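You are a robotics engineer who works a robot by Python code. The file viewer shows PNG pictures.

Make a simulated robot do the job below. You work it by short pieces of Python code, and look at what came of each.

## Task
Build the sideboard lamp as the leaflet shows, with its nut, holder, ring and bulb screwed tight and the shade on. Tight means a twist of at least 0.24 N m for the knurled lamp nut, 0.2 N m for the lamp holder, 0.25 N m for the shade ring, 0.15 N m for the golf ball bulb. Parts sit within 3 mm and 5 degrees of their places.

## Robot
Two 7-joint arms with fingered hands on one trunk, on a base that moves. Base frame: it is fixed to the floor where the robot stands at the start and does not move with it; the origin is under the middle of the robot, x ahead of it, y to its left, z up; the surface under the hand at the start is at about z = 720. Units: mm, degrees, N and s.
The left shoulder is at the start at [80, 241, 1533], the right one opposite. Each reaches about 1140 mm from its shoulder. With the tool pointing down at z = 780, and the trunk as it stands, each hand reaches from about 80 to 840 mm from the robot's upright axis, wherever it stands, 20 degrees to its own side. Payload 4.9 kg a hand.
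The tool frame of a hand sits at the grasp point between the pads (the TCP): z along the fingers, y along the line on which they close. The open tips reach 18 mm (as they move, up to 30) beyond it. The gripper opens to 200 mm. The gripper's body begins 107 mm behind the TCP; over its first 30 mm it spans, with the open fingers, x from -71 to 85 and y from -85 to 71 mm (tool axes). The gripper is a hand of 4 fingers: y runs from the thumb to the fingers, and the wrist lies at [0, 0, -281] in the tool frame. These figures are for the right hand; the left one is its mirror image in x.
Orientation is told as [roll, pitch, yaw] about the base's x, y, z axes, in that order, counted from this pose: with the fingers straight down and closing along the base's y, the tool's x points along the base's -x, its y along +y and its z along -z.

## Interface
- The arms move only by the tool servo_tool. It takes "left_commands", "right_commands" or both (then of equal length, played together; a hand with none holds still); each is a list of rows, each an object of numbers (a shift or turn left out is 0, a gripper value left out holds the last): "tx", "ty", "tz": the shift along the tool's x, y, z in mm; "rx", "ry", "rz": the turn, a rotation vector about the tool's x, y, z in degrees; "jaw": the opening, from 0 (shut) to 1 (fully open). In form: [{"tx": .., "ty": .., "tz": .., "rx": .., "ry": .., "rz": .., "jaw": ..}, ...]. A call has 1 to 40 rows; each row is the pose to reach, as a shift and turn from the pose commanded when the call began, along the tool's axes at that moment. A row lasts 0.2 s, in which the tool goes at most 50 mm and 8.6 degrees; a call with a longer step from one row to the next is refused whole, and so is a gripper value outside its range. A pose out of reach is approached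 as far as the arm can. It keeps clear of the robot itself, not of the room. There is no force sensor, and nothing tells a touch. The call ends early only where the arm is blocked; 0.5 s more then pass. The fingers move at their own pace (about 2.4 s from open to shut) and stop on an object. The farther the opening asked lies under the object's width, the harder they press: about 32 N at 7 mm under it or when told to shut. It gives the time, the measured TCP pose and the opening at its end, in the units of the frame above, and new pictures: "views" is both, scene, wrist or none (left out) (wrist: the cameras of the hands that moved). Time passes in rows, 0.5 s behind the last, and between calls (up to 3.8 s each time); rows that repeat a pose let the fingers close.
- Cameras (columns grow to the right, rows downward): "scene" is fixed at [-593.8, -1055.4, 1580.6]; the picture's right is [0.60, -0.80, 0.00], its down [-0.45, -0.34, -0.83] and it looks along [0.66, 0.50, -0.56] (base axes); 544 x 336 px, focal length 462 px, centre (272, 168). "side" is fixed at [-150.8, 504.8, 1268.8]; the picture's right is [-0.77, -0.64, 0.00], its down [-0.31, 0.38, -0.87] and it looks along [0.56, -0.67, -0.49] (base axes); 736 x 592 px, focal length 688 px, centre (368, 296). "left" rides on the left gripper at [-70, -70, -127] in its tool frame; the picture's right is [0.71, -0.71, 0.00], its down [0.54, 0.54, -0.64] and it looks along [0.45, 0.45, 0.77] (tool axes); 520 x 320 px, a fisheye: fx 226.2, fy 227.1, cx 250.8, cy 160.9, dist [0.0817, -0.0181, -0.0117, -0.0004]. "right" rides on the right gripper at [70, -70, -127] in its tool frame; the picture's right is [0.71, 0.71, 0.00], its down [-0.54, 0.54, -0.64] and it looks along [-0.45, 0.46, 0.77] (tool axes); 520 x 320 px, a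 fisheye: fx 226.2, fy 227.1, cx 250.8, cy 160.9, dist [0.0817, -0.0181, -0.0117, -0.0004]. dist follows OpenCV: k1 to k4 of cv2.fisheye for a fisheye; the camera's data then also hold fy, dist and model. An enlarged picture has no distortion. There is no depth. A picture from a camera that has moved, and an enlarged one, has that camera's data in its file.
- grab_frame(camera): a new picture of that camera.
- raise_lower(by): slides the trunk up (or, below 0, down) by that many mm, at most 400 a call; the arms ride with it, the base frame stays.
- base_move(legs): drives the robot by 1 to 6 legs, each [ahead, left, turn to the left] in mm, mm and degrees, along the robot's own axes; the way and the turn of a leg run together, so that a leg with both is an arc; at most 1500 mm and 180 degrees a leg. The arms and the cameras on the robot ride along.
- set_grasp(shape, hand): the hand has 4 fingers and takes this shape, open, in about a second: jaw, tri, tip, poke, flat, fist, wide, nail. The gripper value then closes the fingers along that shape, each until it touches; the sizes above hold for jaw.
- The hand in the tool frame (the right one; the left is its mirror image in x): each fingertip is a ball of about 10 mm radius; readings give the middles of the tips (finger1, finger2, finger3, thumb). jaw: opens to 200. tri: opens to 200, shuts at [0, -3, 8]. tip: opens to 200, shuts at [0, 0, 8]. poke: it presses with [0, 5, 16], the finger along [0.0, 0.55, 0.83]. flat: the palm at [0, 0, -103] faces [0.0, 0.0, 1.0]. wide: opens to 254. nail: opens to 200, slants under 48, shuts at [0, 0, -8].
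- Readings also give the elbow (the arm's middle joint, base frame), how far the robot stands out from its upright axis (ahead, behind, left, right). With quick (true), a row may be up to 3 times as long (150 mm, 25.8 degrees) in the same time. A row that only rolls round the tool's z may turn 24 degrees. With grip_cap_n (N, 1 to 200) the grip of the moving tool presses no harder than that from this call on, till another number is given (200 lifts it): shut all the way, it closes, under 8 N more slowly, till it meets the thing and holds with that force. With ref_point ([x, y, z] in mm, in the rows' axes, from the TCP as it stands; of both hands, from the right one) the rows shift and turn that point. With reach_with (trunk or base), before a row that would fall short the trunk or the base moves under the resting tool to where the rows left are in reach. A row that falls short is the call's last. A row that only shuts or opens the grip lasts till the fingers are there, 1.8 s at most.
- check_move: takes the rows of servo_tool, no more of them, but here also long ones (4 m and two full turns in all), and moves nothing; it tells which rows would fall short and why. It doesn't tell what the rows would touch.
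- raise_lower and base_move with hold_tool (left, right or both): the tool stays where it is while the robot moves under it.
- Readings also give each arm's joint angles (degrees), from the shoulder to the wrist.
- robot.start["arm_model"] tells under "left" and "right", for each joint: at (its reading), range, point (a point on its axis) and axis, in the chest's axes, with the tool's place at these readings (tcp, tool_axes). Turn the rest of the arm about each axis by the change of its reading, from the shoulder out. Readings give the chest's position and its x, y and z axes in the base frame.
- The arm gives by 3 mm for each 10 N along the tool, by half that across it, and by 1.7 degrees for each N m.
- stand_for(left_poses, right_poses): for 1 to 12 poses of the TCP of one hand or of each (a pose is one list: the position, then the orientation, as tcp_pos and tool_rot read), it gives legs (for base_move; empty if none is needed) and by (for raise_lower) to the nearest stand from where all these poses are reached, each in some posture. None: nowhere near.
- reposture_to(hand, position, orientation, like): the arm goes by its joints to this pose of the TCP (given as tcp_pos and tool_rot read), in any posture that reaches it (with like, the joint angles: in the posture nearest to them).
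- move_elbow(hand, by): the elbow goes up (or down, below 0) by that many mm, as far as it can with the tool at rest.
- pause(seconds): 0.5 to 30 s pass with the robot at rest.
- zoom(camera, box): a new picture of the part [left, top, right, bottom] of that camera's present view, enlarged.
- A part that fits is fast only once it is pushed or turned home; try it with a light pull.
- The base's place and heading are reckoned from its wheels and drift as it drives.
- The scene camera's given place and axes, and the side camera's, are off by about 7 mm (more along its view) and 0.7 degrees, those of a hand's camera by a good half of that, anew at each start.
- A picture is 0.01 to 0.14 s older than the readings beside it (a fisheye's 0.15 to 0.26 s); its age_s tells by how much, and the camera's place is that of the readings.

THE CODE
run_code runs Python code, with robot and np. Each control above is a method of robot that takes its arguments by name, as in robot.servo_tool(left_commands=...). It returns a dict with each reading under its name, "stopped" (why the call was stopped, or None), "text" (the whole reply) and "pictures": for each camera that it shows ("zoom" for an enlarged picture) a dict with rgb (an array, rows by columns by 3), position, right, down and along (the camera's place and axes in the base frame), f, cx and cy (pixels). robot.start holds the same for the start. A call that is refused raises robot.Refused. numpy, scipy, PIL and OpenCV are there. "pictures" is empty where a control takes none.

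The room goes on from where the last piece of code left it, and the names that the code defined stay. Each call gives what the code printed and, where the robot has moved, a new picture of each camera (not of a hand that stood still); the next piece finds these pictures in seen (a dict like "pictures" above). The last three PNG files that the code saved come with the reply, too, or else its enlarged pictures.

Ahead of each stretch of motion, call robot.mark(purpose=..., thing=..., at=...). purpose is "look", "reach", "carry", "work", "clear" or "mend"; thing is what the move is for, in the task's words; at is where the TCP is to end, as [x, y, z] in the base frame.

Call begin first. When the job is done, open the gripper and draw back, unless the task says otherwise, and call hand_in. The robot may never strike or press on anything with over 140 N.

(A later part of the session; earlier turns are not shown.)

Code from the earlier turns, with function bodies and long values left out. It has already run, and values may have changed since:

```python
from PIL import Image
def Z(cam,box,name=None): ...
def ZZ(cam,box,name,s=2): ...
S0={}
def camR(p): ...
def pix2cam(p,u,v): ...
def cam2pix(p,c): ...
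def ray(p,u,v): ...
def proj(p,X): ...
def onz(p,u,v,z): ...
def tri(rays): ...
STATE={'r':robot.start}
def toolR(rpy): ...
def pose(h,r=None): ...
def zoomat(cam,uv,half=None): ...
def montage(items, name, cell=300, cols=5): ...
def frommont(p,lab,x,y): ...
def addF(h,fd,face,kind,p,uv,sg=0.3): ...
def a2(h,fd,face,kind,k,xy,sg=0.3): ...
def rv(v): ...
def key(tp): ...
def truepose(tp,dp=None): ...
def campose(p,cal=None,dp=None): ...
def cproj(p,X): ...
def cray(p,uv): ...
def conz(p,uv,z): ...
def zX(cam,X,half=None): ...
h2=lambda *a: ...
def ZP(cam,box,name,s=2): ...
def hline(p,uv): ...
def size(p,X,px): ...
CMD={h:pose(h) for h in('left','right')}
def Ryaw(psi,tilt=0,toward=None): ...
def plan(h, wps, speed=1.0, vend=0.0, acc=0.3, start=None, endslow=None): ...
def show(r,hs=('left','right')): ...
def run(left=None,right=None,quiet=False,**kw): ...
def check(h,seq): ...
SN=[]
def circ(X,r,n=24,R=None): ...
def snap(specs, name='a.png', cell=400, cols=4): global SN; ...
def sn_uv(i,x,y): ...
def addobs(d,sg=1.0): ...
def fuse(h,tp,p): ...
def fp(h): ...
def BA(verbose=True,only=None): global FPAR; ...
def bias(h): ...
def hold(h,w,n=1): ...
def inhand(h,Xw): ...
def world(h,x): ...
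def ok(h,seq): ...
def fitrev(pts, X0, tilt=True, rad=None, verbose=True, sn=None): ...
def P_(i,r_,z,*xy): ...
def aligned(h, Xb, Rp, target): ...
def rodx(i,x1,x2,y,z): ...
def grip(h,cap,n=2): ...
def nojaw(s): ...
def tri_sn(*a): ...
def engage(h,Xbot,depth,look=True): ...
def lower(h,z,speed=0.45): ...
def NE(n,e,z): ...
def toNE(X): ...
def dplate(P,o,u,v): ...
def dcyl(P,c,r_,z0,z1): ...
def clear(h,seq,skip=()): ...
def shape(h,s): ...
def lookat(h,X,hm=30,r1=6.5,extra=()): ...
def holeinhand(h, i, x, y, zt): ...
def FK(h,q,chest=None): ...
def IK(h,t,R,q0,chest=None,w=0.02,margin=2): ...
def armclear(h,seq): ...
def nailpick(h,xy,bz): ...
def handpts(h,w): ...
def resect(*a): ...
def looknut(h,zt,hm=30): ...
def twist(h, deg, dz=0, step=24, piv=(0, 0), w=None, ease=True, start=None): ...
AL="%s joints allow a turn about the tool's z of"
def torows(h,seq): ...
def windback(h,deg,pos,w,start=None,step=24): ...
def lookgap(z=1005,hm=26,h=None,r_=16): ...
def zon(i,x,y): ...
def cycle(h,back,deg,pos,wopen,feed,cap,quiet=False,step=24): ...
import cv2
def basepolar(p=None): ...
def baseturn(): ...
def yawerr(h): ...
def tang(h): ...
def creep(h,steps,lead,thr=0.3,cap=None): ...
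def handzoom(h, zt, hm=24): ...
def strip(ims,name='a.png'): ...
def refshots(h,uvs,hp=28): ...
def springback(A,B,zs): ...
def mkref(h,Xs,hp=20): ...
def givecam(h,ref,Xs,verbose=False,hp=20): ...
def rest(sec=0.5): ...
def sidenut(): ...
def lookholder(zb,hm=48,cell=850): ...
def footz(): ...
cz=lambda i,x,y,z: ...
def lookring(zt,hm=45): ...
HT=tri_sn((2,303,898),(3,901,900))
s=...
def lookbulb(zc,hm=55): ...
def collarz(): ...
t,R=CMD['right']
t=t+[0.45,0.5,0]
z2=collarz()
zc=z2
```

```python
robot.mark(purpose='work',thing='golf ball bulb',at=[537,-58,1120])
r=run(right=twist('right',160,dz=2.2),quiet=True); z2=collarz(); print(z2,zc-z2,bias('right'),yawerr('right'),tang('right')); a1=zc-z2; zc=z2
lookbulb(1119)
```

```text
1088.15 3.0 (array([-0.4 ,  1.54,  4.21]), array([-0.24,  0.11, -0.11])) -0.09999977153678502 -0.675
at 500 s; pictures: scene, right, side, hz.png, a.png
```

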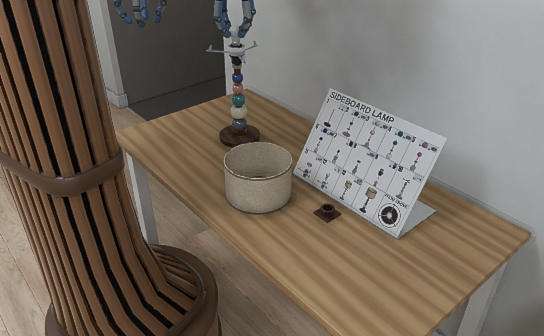

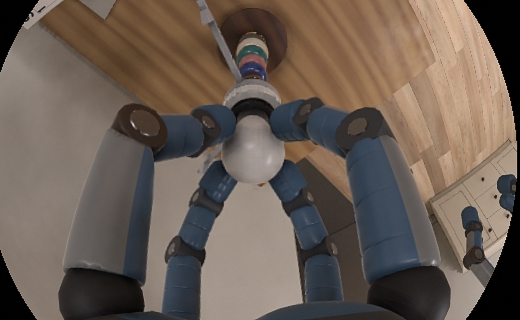

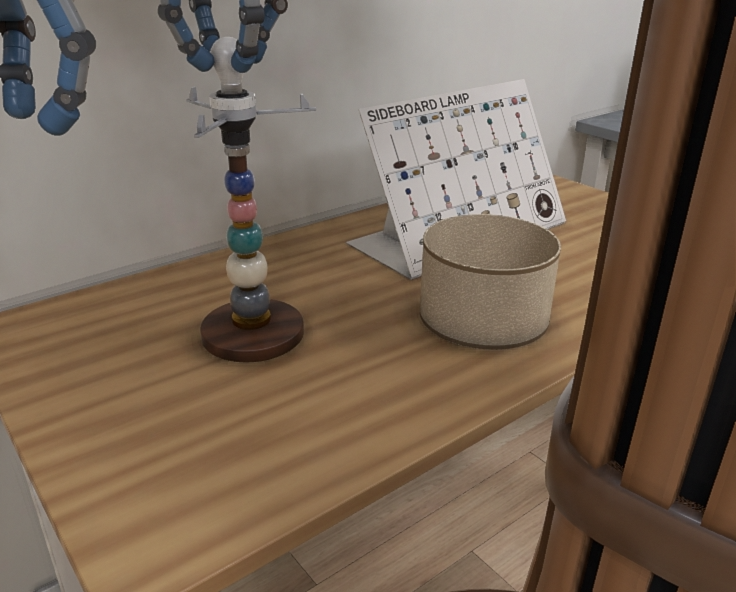

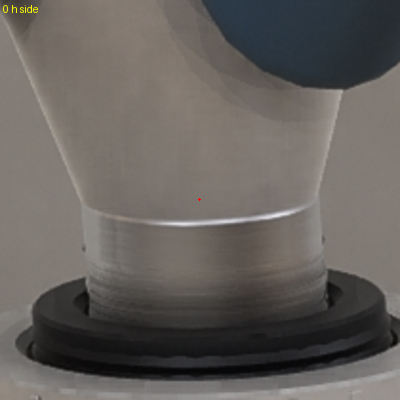

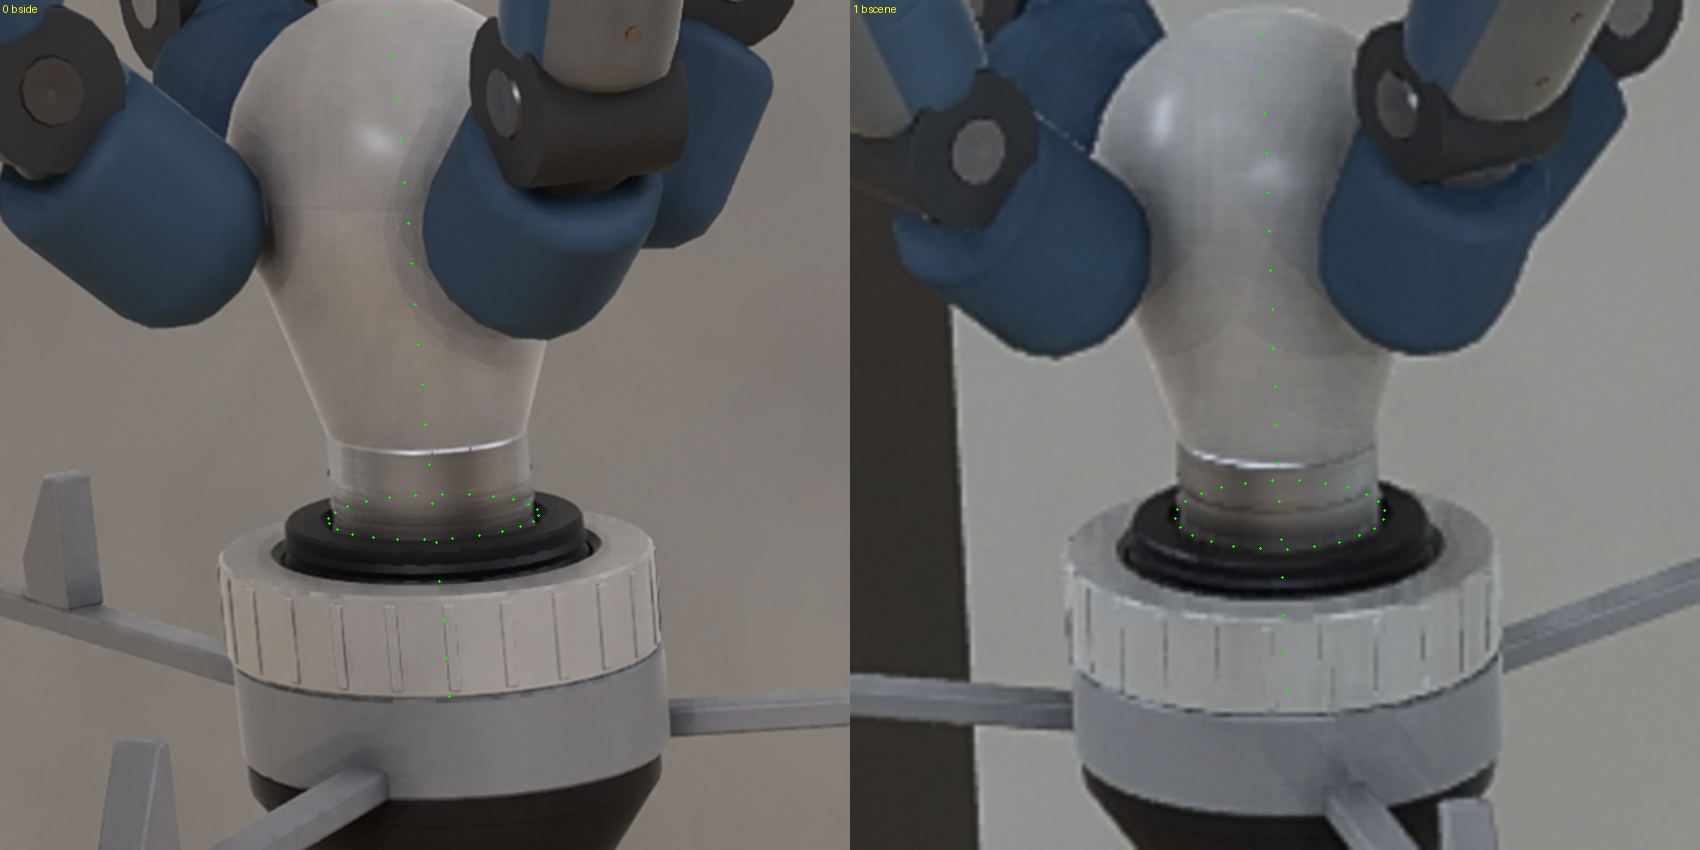

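```python
r=run(right=twist('right',160,dz=3.0),quiet=True); z2=collarz(); print(z2,zc-z2,bias('right'),yawerr('right'),tang('right'),r.get(AL%'right'),r['right_joint angles']); zc=z2
lookbulb(1116)
```

```text
1086.5 1.650000000000091 (array([-0.46,  1.32,  3.48]), array([-0.12, -0.09,  0.06])) -8.726646254839808e-05 0.25 [20.0, -340.0] [38.8, 62.2, -96.4, 117.5, 62.1, -97.3, 162.4]
at 502 s; pictures: scene, right, side, hz.png, a.png
```

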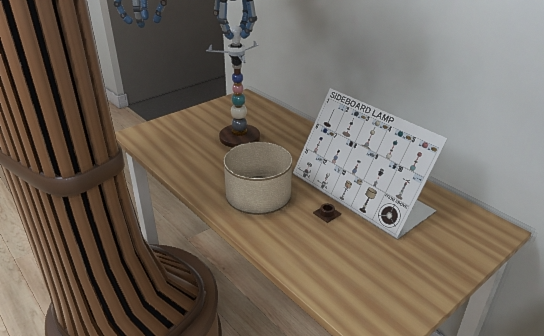

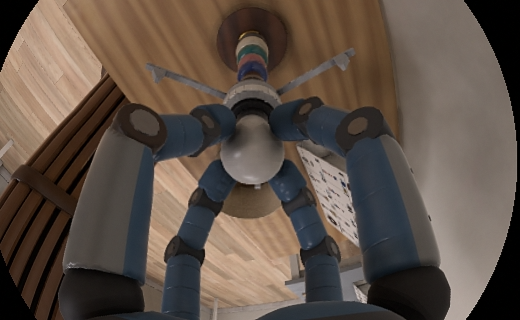

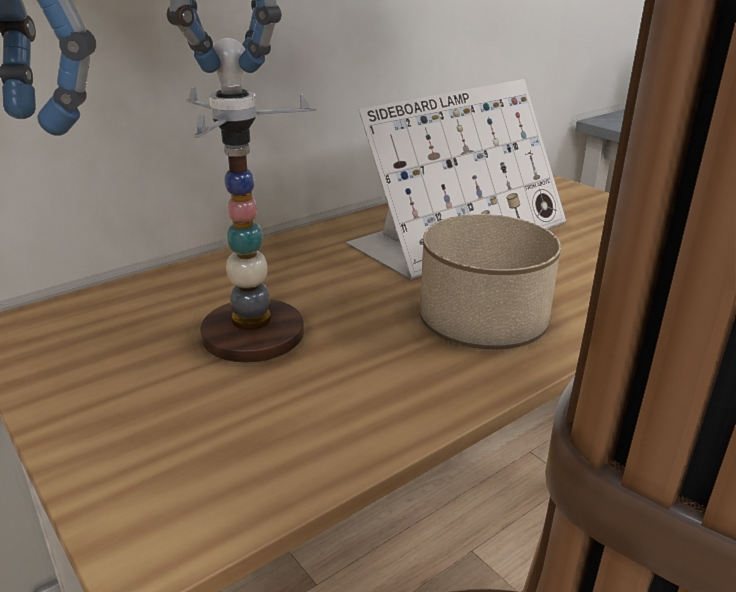

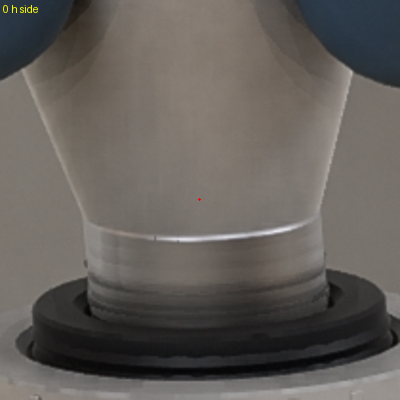

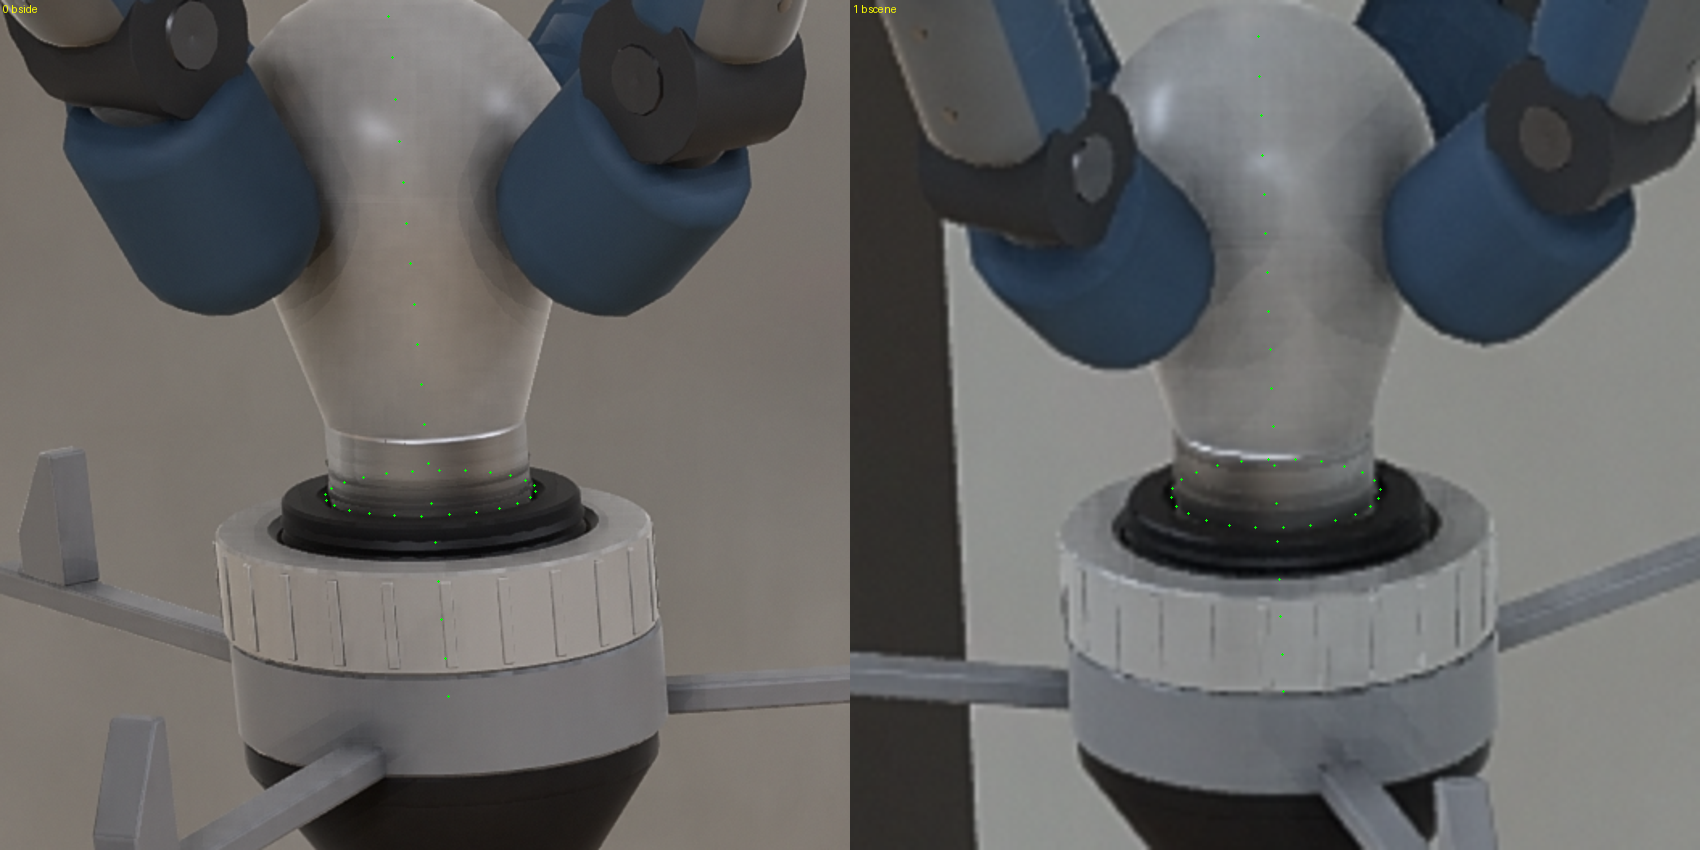

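```python
def cycle(h,back,deg,pos,wopen,feed,cap,quiet=False,step=24,ns=2):
    t,R=CMD[h]; s=[(t,R,wopen/200)]
    s+=windback(h,back,pos,wopen); t,R,_=s[-1]
    s+=[(t,R,0)]*ns
    if deg: s+=twist(h,deg,dz=feed,start=(t,R),step=step)
    return run(**{h:s},grip_cap_n=cap,quiet=quiet)
r=cycle('right',320,320,[537.0,-59.5,1124.3],54,3.25,6.5,ns=3); z2=collarz(); print(z2,zc-z2,bias('right'),yawerr('right'),tang('right')); zc=z2
lookbulb(1116)
```

```text
right tcp [ 537.1  -58.5 1124.2] err [0.1  1.   3.15] rot [0.0, 0.0, -174.3] rerr [ 0.   0.  -0.3] w 40.5 
   tips [[29.3, -0.4, 7.3], [1.2, 29.3, 7.2], [-29.8, 0.0, 8.0], [0.4, -30.3, 8.5]] 
   q [38.9, 62.4, -96.6, 117.3, 62.3, -96.8, 162.7] elbow [410.0, -455.3, 1373.3]
t 511.6 chest [6.9, 1.5, 1588.0] stopped None
1083.3 3.2000000000000455 (array([-0.15,  1.12,  3.49]), array([ 0.  , -0.02, -0.33])) -0.29999999999997995 -0.30000000000000004
at 512 s; pictures: scene, side, hz.png, a.png
```

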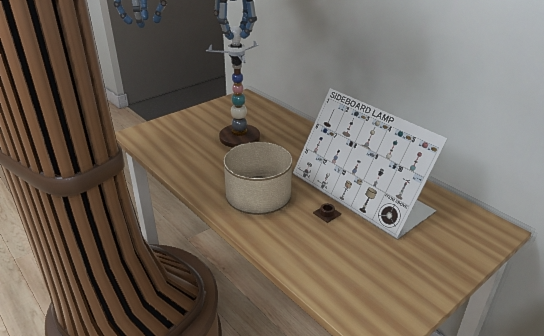

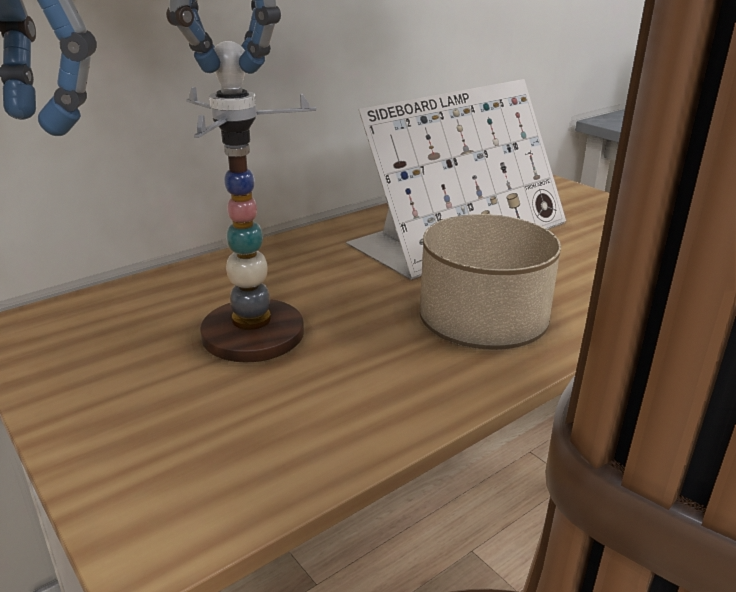

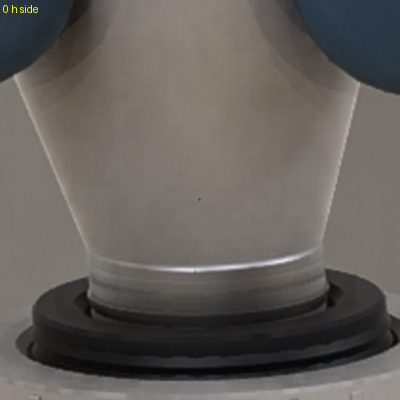

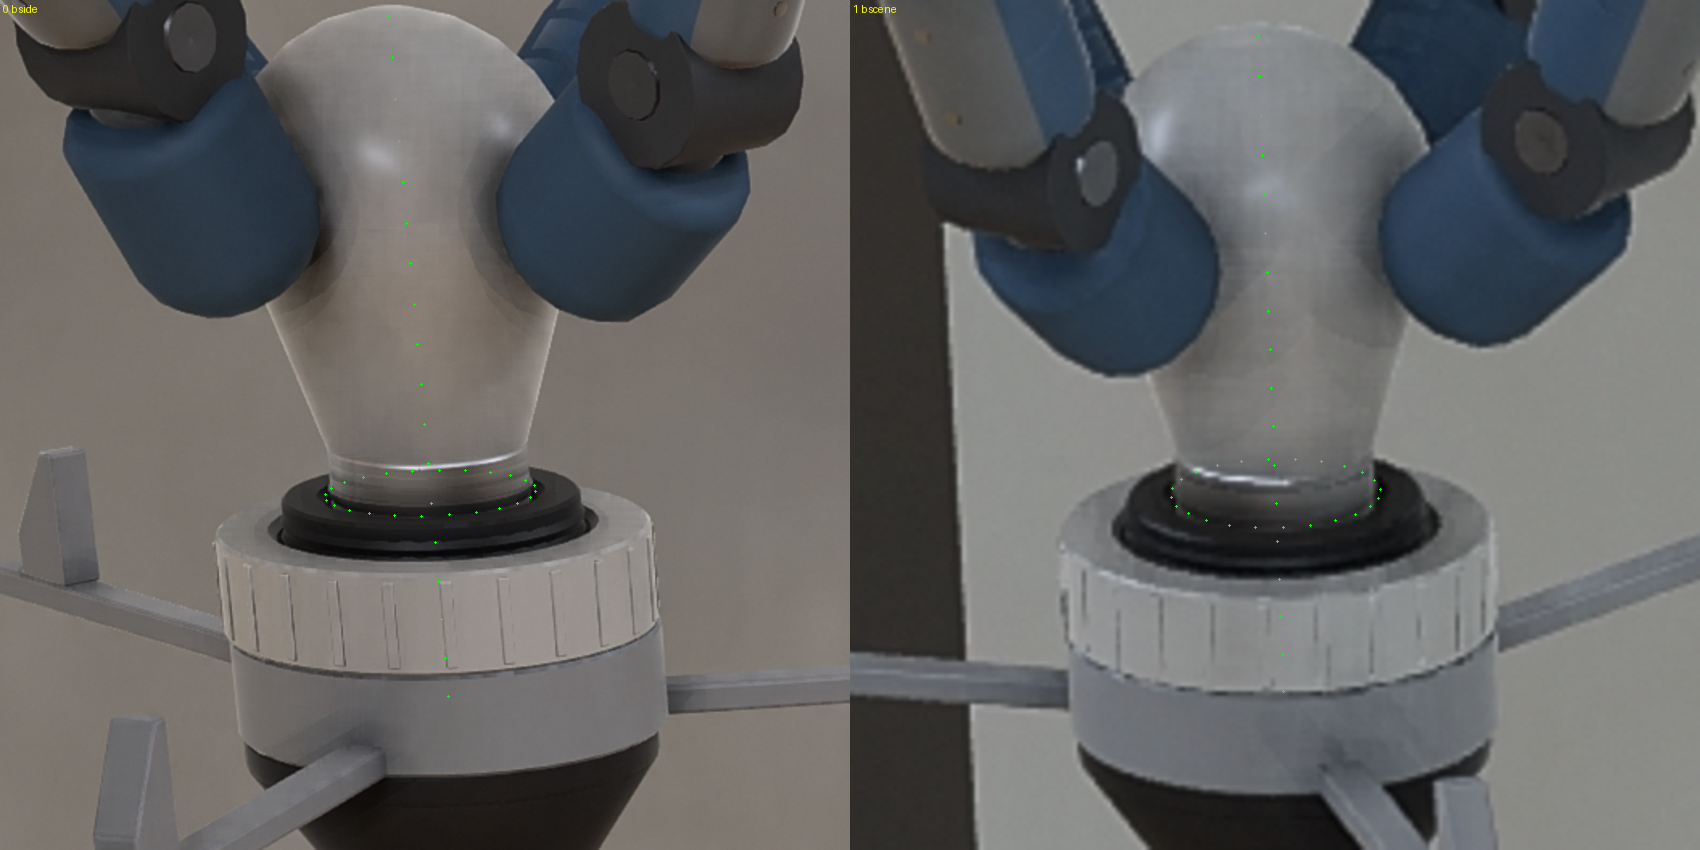

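```python
def part(deg,first=False,back=320):
    global zc
    if first: r=cycle('right',back,deg,[537.0,-59.5,CMD['right'][0][2]],54,deg*0.01,6.5,ns=3,quiet=True)
    else: r=run(right=twist('right',deg,dz=deg*0.01),quiet=True)
    z2=collarz(); adv=zc-z2; zc=z2; print(deg,'collar',z2,'adv %.2f'%adv,'yawerr %.2f tang %.2f'%(yawerr('right'),tang('right')),'q7',r['right_joint angles'][6])
    return adv>deg*0.01008-0.13
if part(130,True):
    if part(100): part(90)
lookbulb(1114)
```

```text
130 collar 1082.1 adv 1.20 yawerr -0.40 tang -0.50 q7 -17.8
100 collar 1081.1 adv 1.00 yawerr 0.10 tang -0.05 q7 78.0
90 collar 1080.15 adv 0.95 yawerr -0.30 tang -0.02 q7 162.7
at 522 s; pictures: scene, right, side, hz.png, a.png
```

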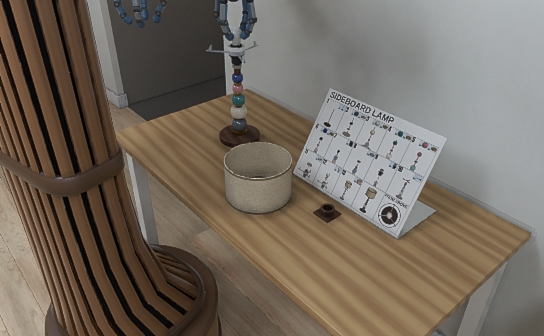

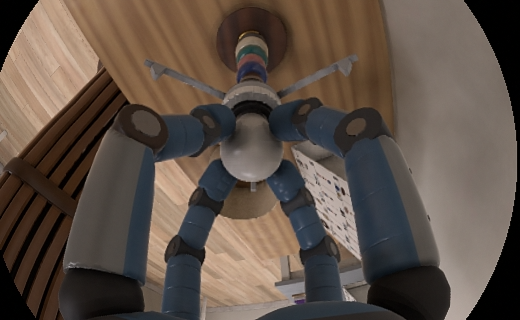

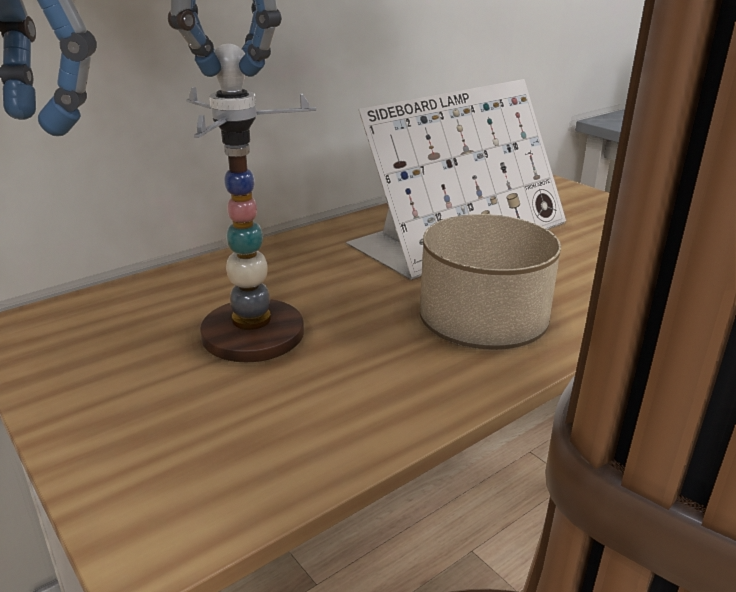

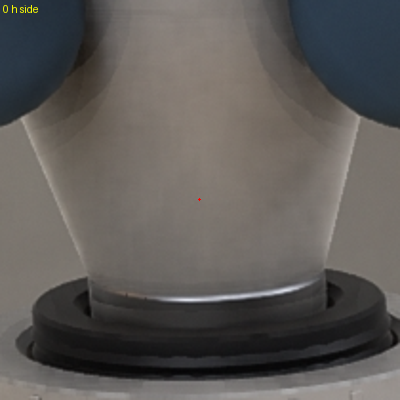

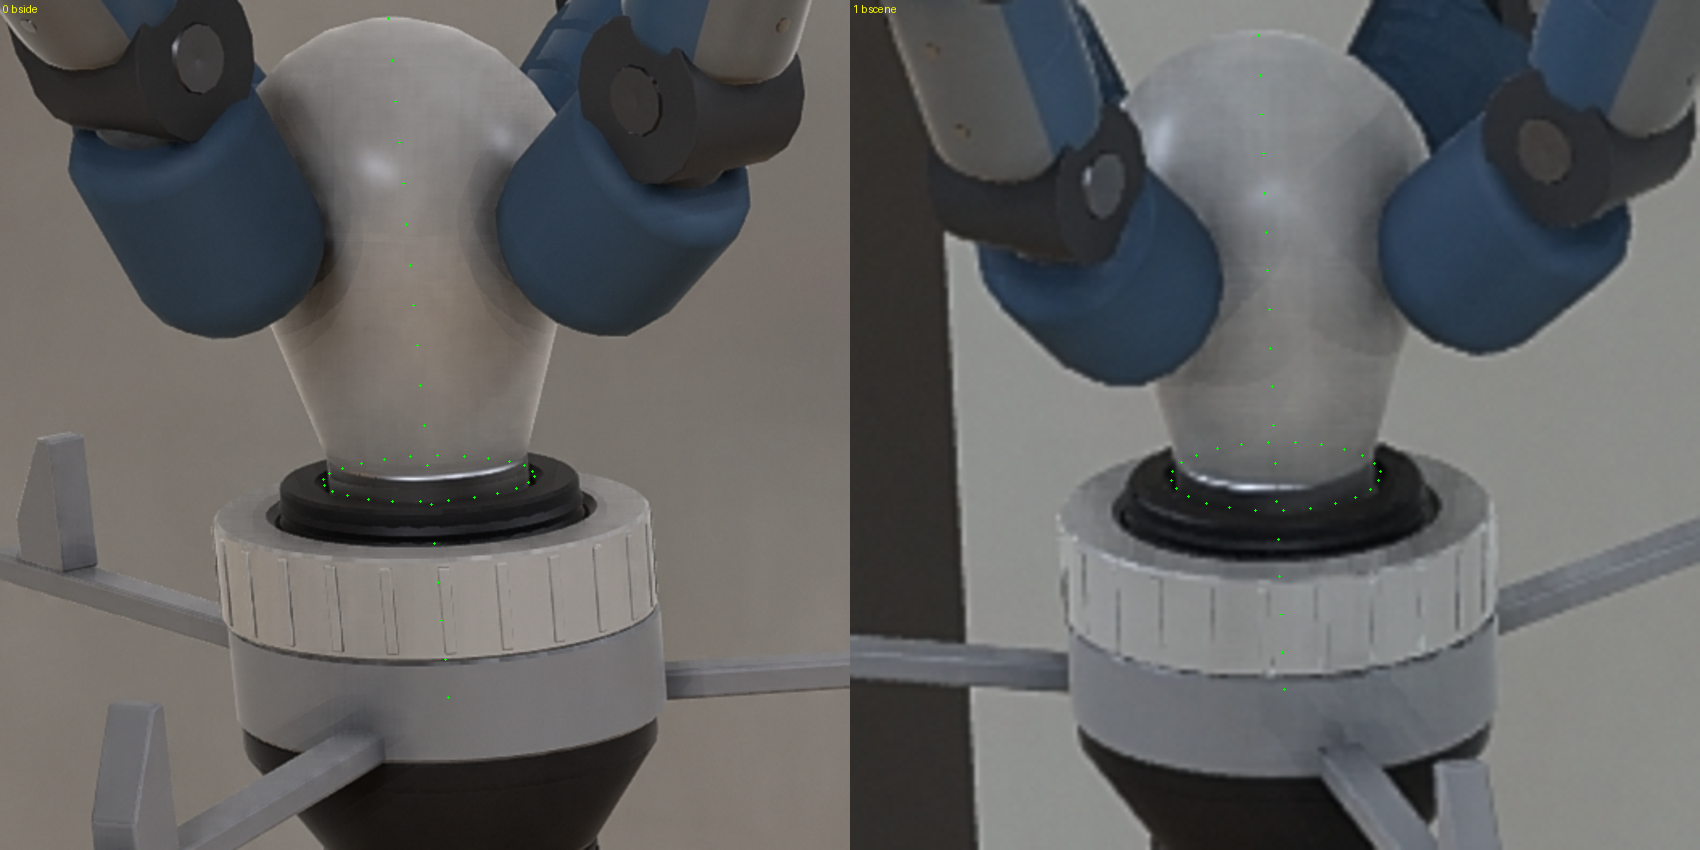

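```python
go=part(120,True)
for d in (50,50,50):
    if not go or tang('right')<-1.3: break
    go=part(d)
rest(); print(yawerr('right'),tang('right'),STATE['r']['right_fingertips'])
lookbulb(1112)
```

```text
120 collar 1079.0 adv 1.15 yawerr -0.20 tang -0.30 q7 -27.8
50 collar 1078.65 adv 0.35 yawerr 0.30 tang -2.95 q7 20.6
0.29999992384553514 -1.975 [[29.1, -3.5, 8.9], [2.9, 29.6, 7.8], [-29.5, 0.8, 7.6], [-0.7, -29.6, 8.3]]
at 531 s; pictures: scene, right, side, hz.png, a.png
```

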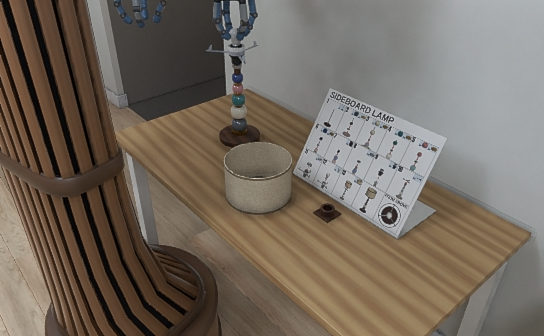

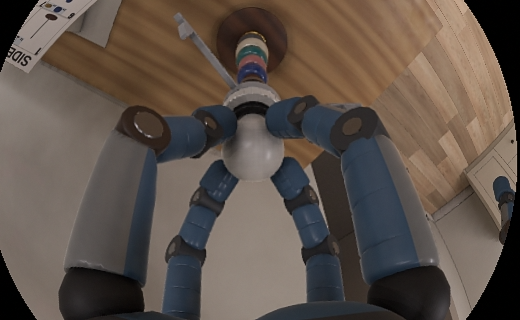

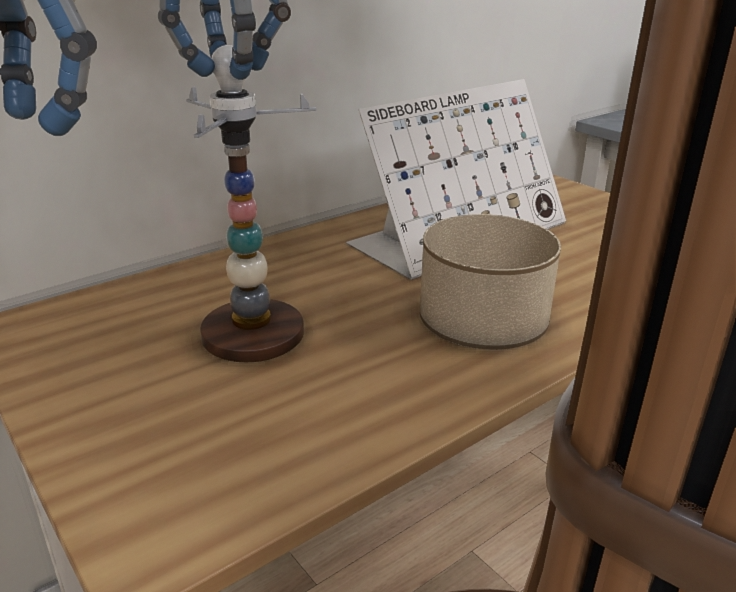

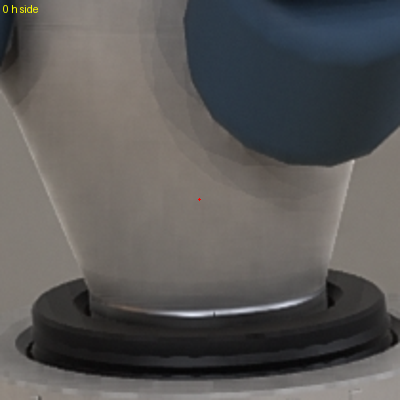

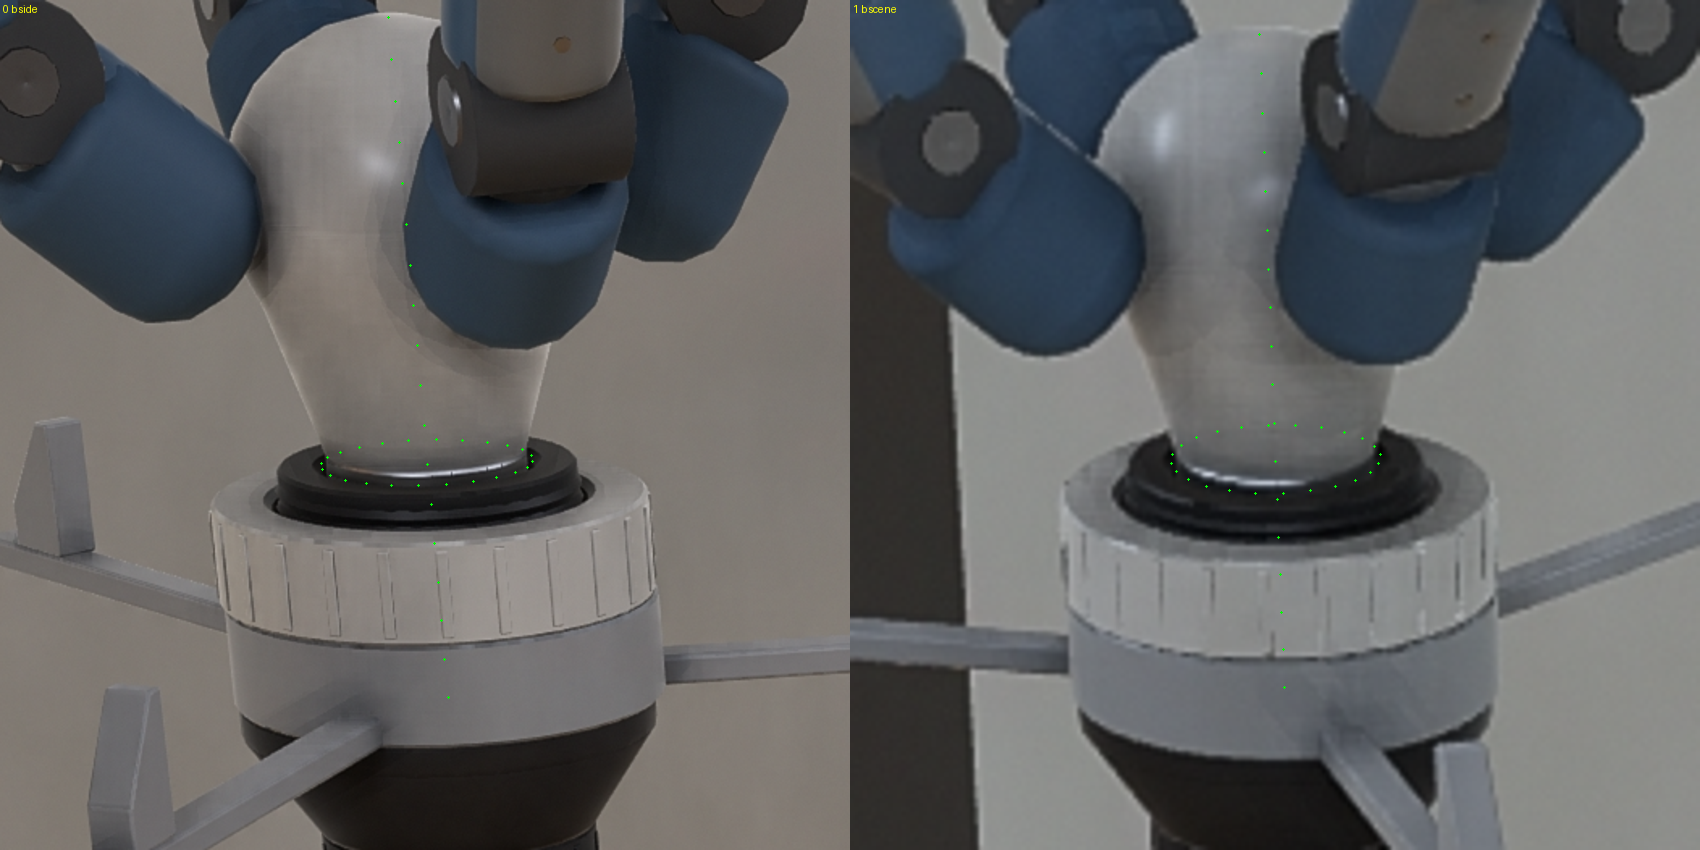

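```python
r=run(right=twist('right',8,step=4,ease=False),quiet=True); rest(); print(yawerr('right'),tang('right'),collarz(),baseturn())
pc=robot.grab_frame(camera='right')['pictures']['right']; Image.fromarray(pc['rgb']).resize((1040,640)).save('c.png')
q=dict(S0['right']); q['tool']=pose('right')
WX=[(560,-300,720),(606,-384,985),(281,298,720),(520,10,746),(700,-250,720),(760,340,720)]
print([np.round(cproj(q,np.array(x,float))) for x in WX])
```

```text
0.40026078399511517 -1.05 1078.6 (-0.5, np.float64(0.99))
[array([146.,  35.]), array([37., 99.]), array([425.,  -4.]), array([285.,  45.]), array([163.,  93.]), array([360., 154.])]
at 532 s; pictures: scene, right, side, hz.png, base.png, c.png
```

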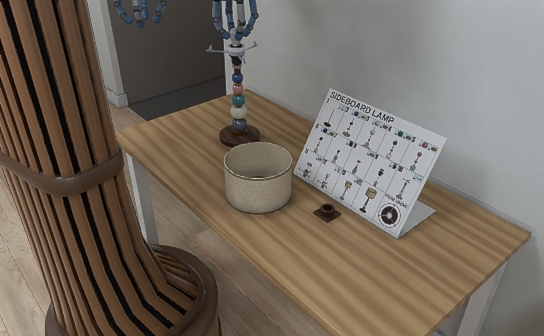

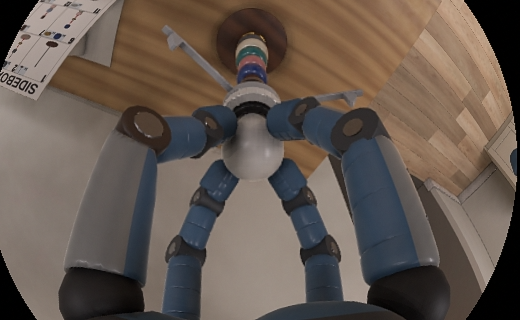

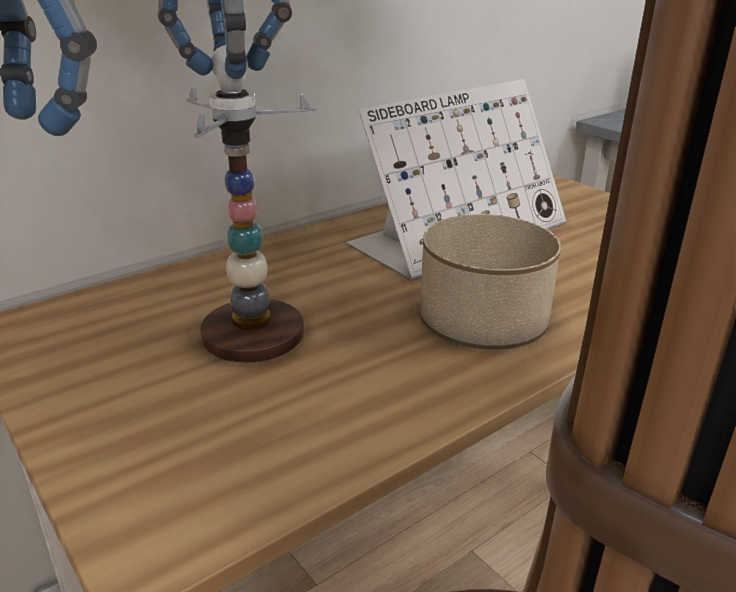

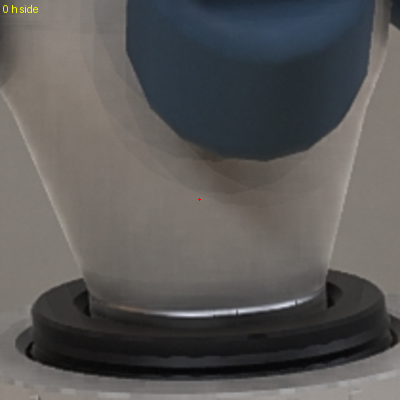

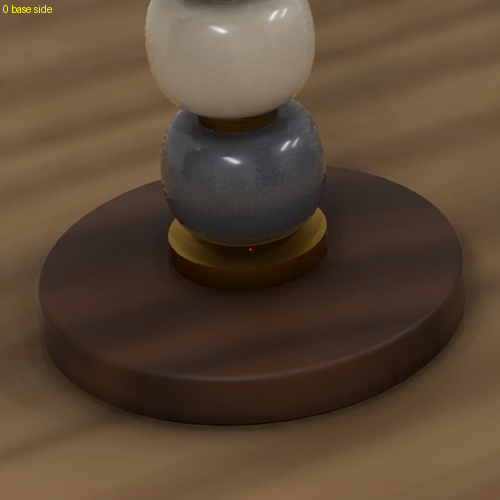

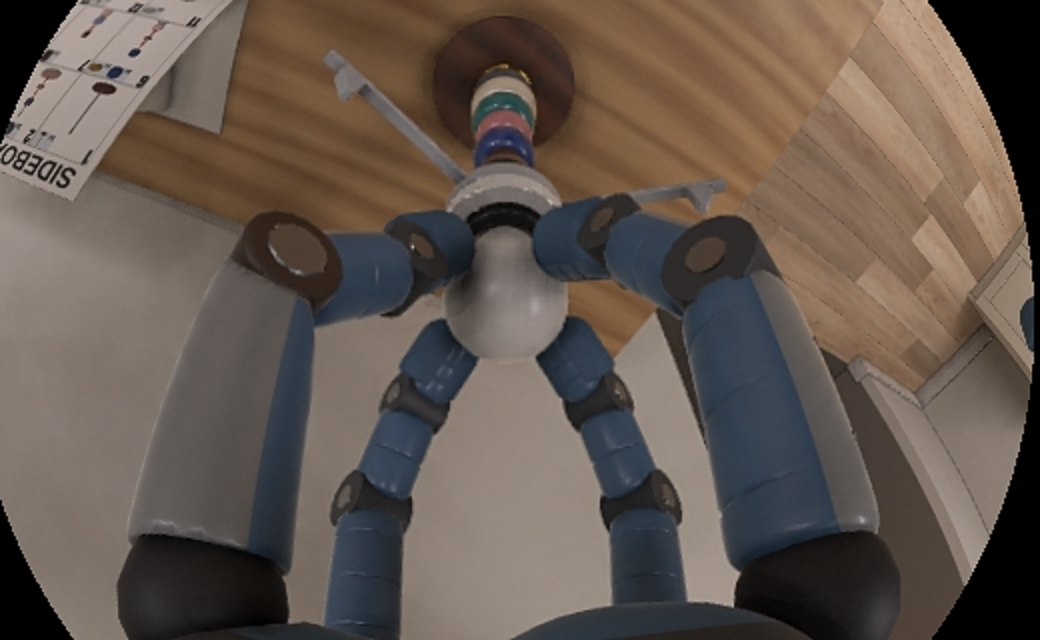

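```python
UV=[(252,18),(55,45),(108,60),(460,195),(430,186),(170,36)]; ZS=[746,880,720,0,0,1058]
A=refshots('right',UV,14)
robot.mark(purpose='clear',thing='golf ball bulb',at=[537,-58,1170])
r=run(right=hold('right',60,1),quiet=True); rest(); print(yawerr('right'))
B=refshots('right',UV,14); springback(A,B,ZS); print(collarz())
SH=np.array([303,-334,845.5])
ov=[circ(SH,101.5,48),circ(np.r_[SH[:2],720],101.5,48)]
snap([('side','s',SH-[0,0,60],135,ov),('scene','s',SH-[0,0,60],135,ov)],cell=900)
```

```text
-0.10017440600136983
cc 0.98 [ 4.8 -6.3] [481. -71. 746.]
cc 0.99 [0.5 8.2] [ 547. -430.  880.]
cc 0.99 [3.8 6.9] [ 630. -405.  720.]
cc 0.99 [24. -7.] [1392. 2622.    0.]
cc 0.58 [21.3 -7.9] [1356. 1939.    0.]
cc 0.97 [-4.6 -2.9] [ 481. -138. 1058.]
camera moved [ 0.68  0.15 -2.03 -0.05 -0.07 -0.36] yaw sd 0.01 -> 0.21 Nm
1078.6
at 534 s; pictures: scene, right, side, hz.png, a.png
```

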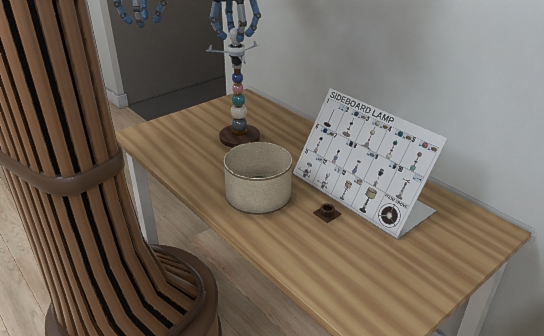

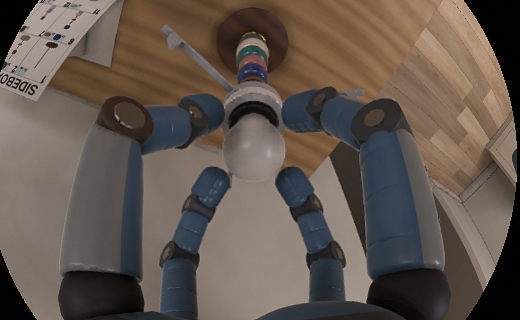

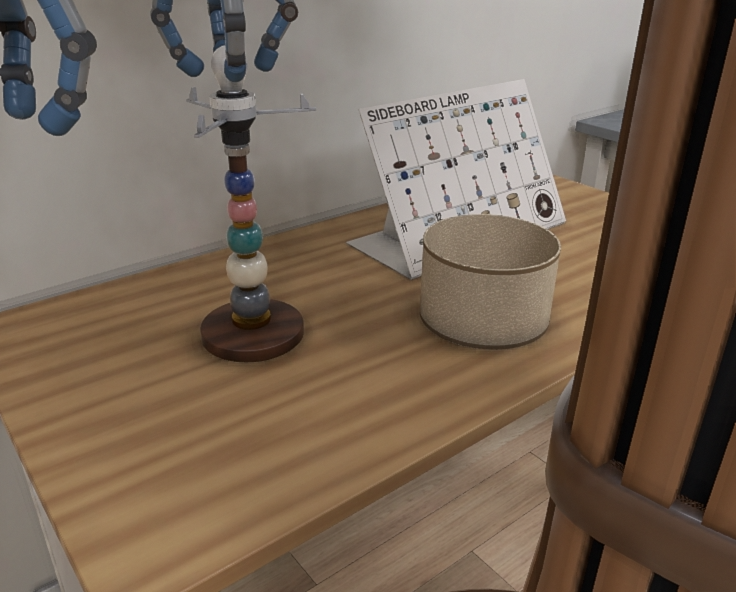

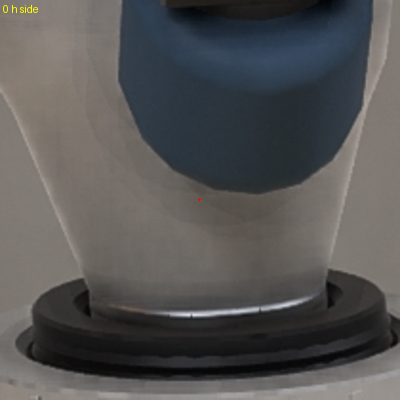

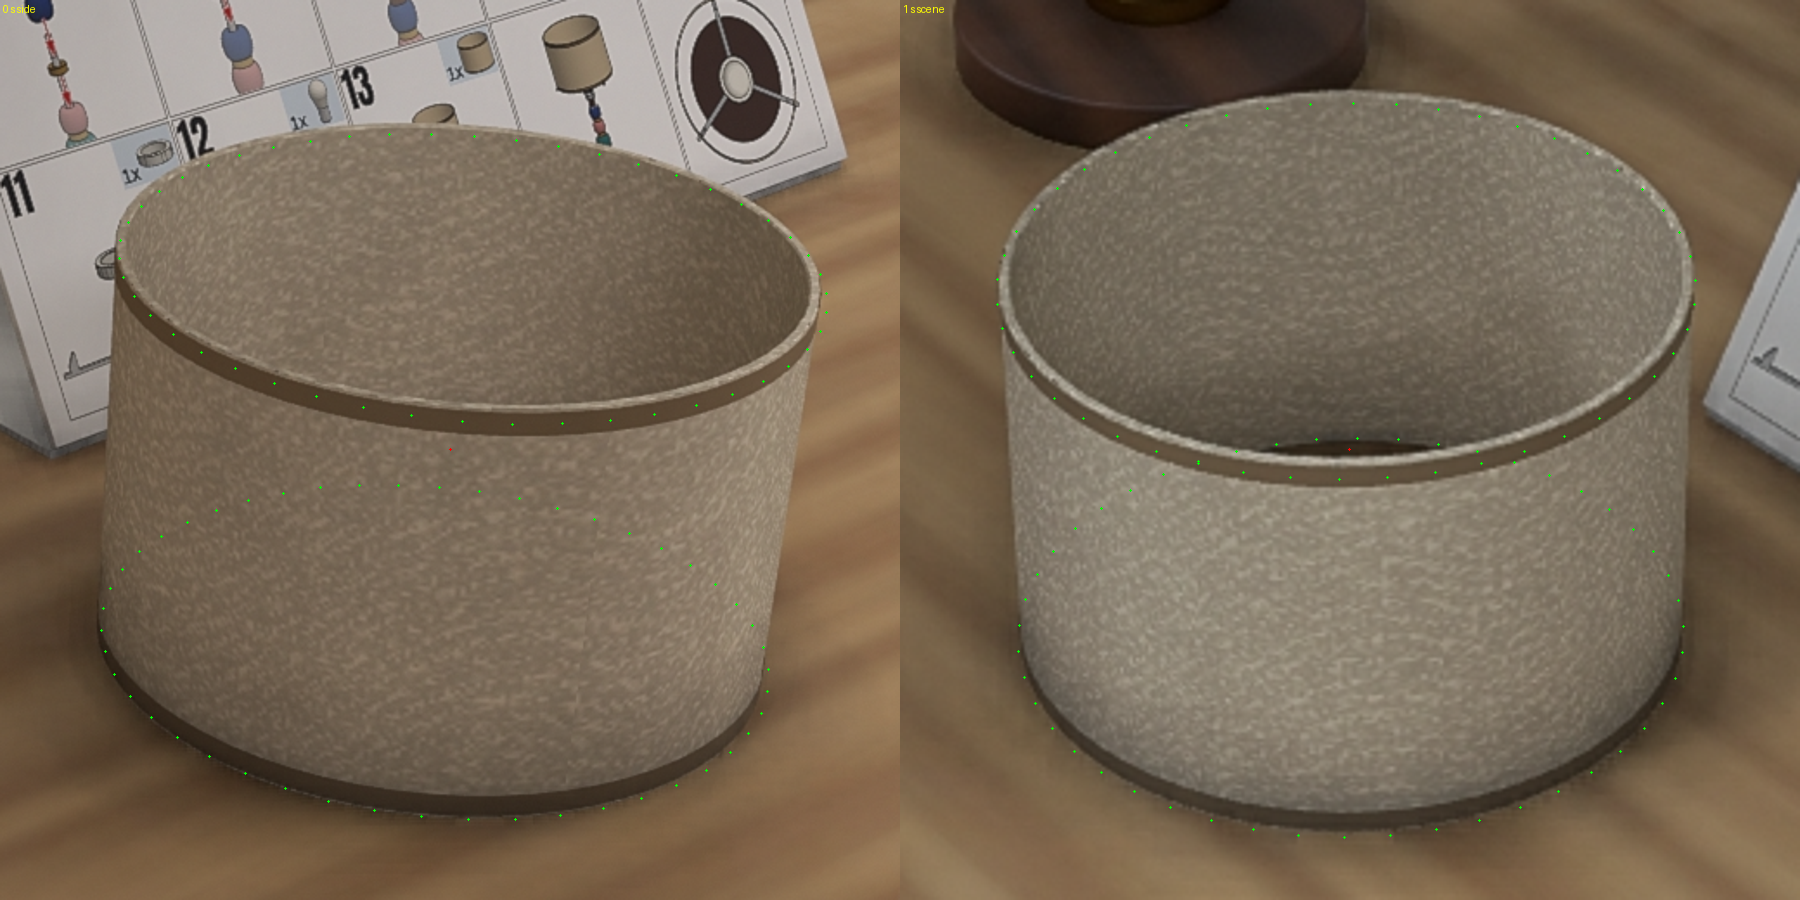

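```python
robot.mark(purpose='work',thing='golf ball bulb',at=[537,-58,1120])
t,R=CMD['right']; t=t+[0,0,1.2]
s=[(t,R,0),(t,R,0)]+twist('right',22,dz=0.1,step=5.5,ease=False,start=(t,R))
r=run(right=s,grip_cap_n=9.5,quiet=True); rest(); print(yawerr('right'),tang('right'),collarz(),STATE['r']['right_grip_width'])
q=dict(S0['right']); q['tool']=pose('right')
WX=[(481,-71,746),(547,-430,880),(630,-405,720),(481,-138,1058),(600,-390,960)]
UV=[cproj(q,np.array(x,float)) for x in WX]; ZS=[x[2] for x in WX]; print(np.round(UV))
A=refshots('right',UV,14)
robot.mark(purpose='clear',thing='golf ball bulb',at=[537,-58,1170])
r=run(right=hold('right',60,1),quiet=True); rest(); print(yawerr('right'))
B=refshots('right',UV,14); springback(A,B,ZS); print(collarz(),baseturn())
strip([Image.fromarray(a['rgb']).resize((360,360)) for a in A],'b.png')
snap([('side','s',SH-[0,0,60],135),('scene','s',SH-[0,0,60],135)],cell=900)
pts=P_(0,101,0,(116,243),(821,292),(400,123),(530,410),(250,369),(700,393),(680,170),(200,160))+P_(1,101,0,(1000,282),(1693,275),(1345,90),(1345,467),(1100,415),(1600,409),(1130,138),(1580,142))
Xf,_=fitrev(pts,SH,tilt=False)
Xg,_=fitrev(P_(0,101,0,(480,817),(250,773),(680,779),(99,625))+P_(1,101,0,(1345,830),(1130,778),(1570,777),(1020,640),(1683,635)),np.r_[SH[:2],720],tilt=False)
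```

```text
0.19999979692155287 -1.0 1078.55 35.4
[[241.  18.]
 [ 74. 108.]
 [130. 105.]
 [149.  71.]
 [ 79. 150.]]
-4.218308025238912e-14
cc 0.99 [-5.9  3. ] [480. -72. 746.]
cc 0.99 [-3.1 13.2] [ 544. -432.  880.]
cc 0.42 [ -38.7 -104.5] [ 630. -407.  720.]
cc 0.98 [-10.7  14.9] [ 480. -139. 1058.]
cc 0.96 [-1.8 13.7] [ 600. -391.  960.]
camera moved [-0.45  0.71 -1.31  0.08 -0.04 -0.24] yaw sd 0.02 -> 0.14 Nm
1078.6 (-0.5, np.float64(0.99))
fit [ 304.39 -333.37  848.23   -0.     -0.  ] res [-0.07  0.16 -1.01  0.97 -0.73 -0.07 -0.22  0.05  0.11  0.61 -1.27  0.09 -0.21 -0.58  0.27  0.6 ]
fit [ 304.07 -333.14  721.12   -0.     -0.  ] res [-0.35  0.04 -0.38  0.15 -0.01  0.92  0.24 -0.09 -0.44]
at 538 s; pictures: scene, right, side, base.png, b.png, a.png
```

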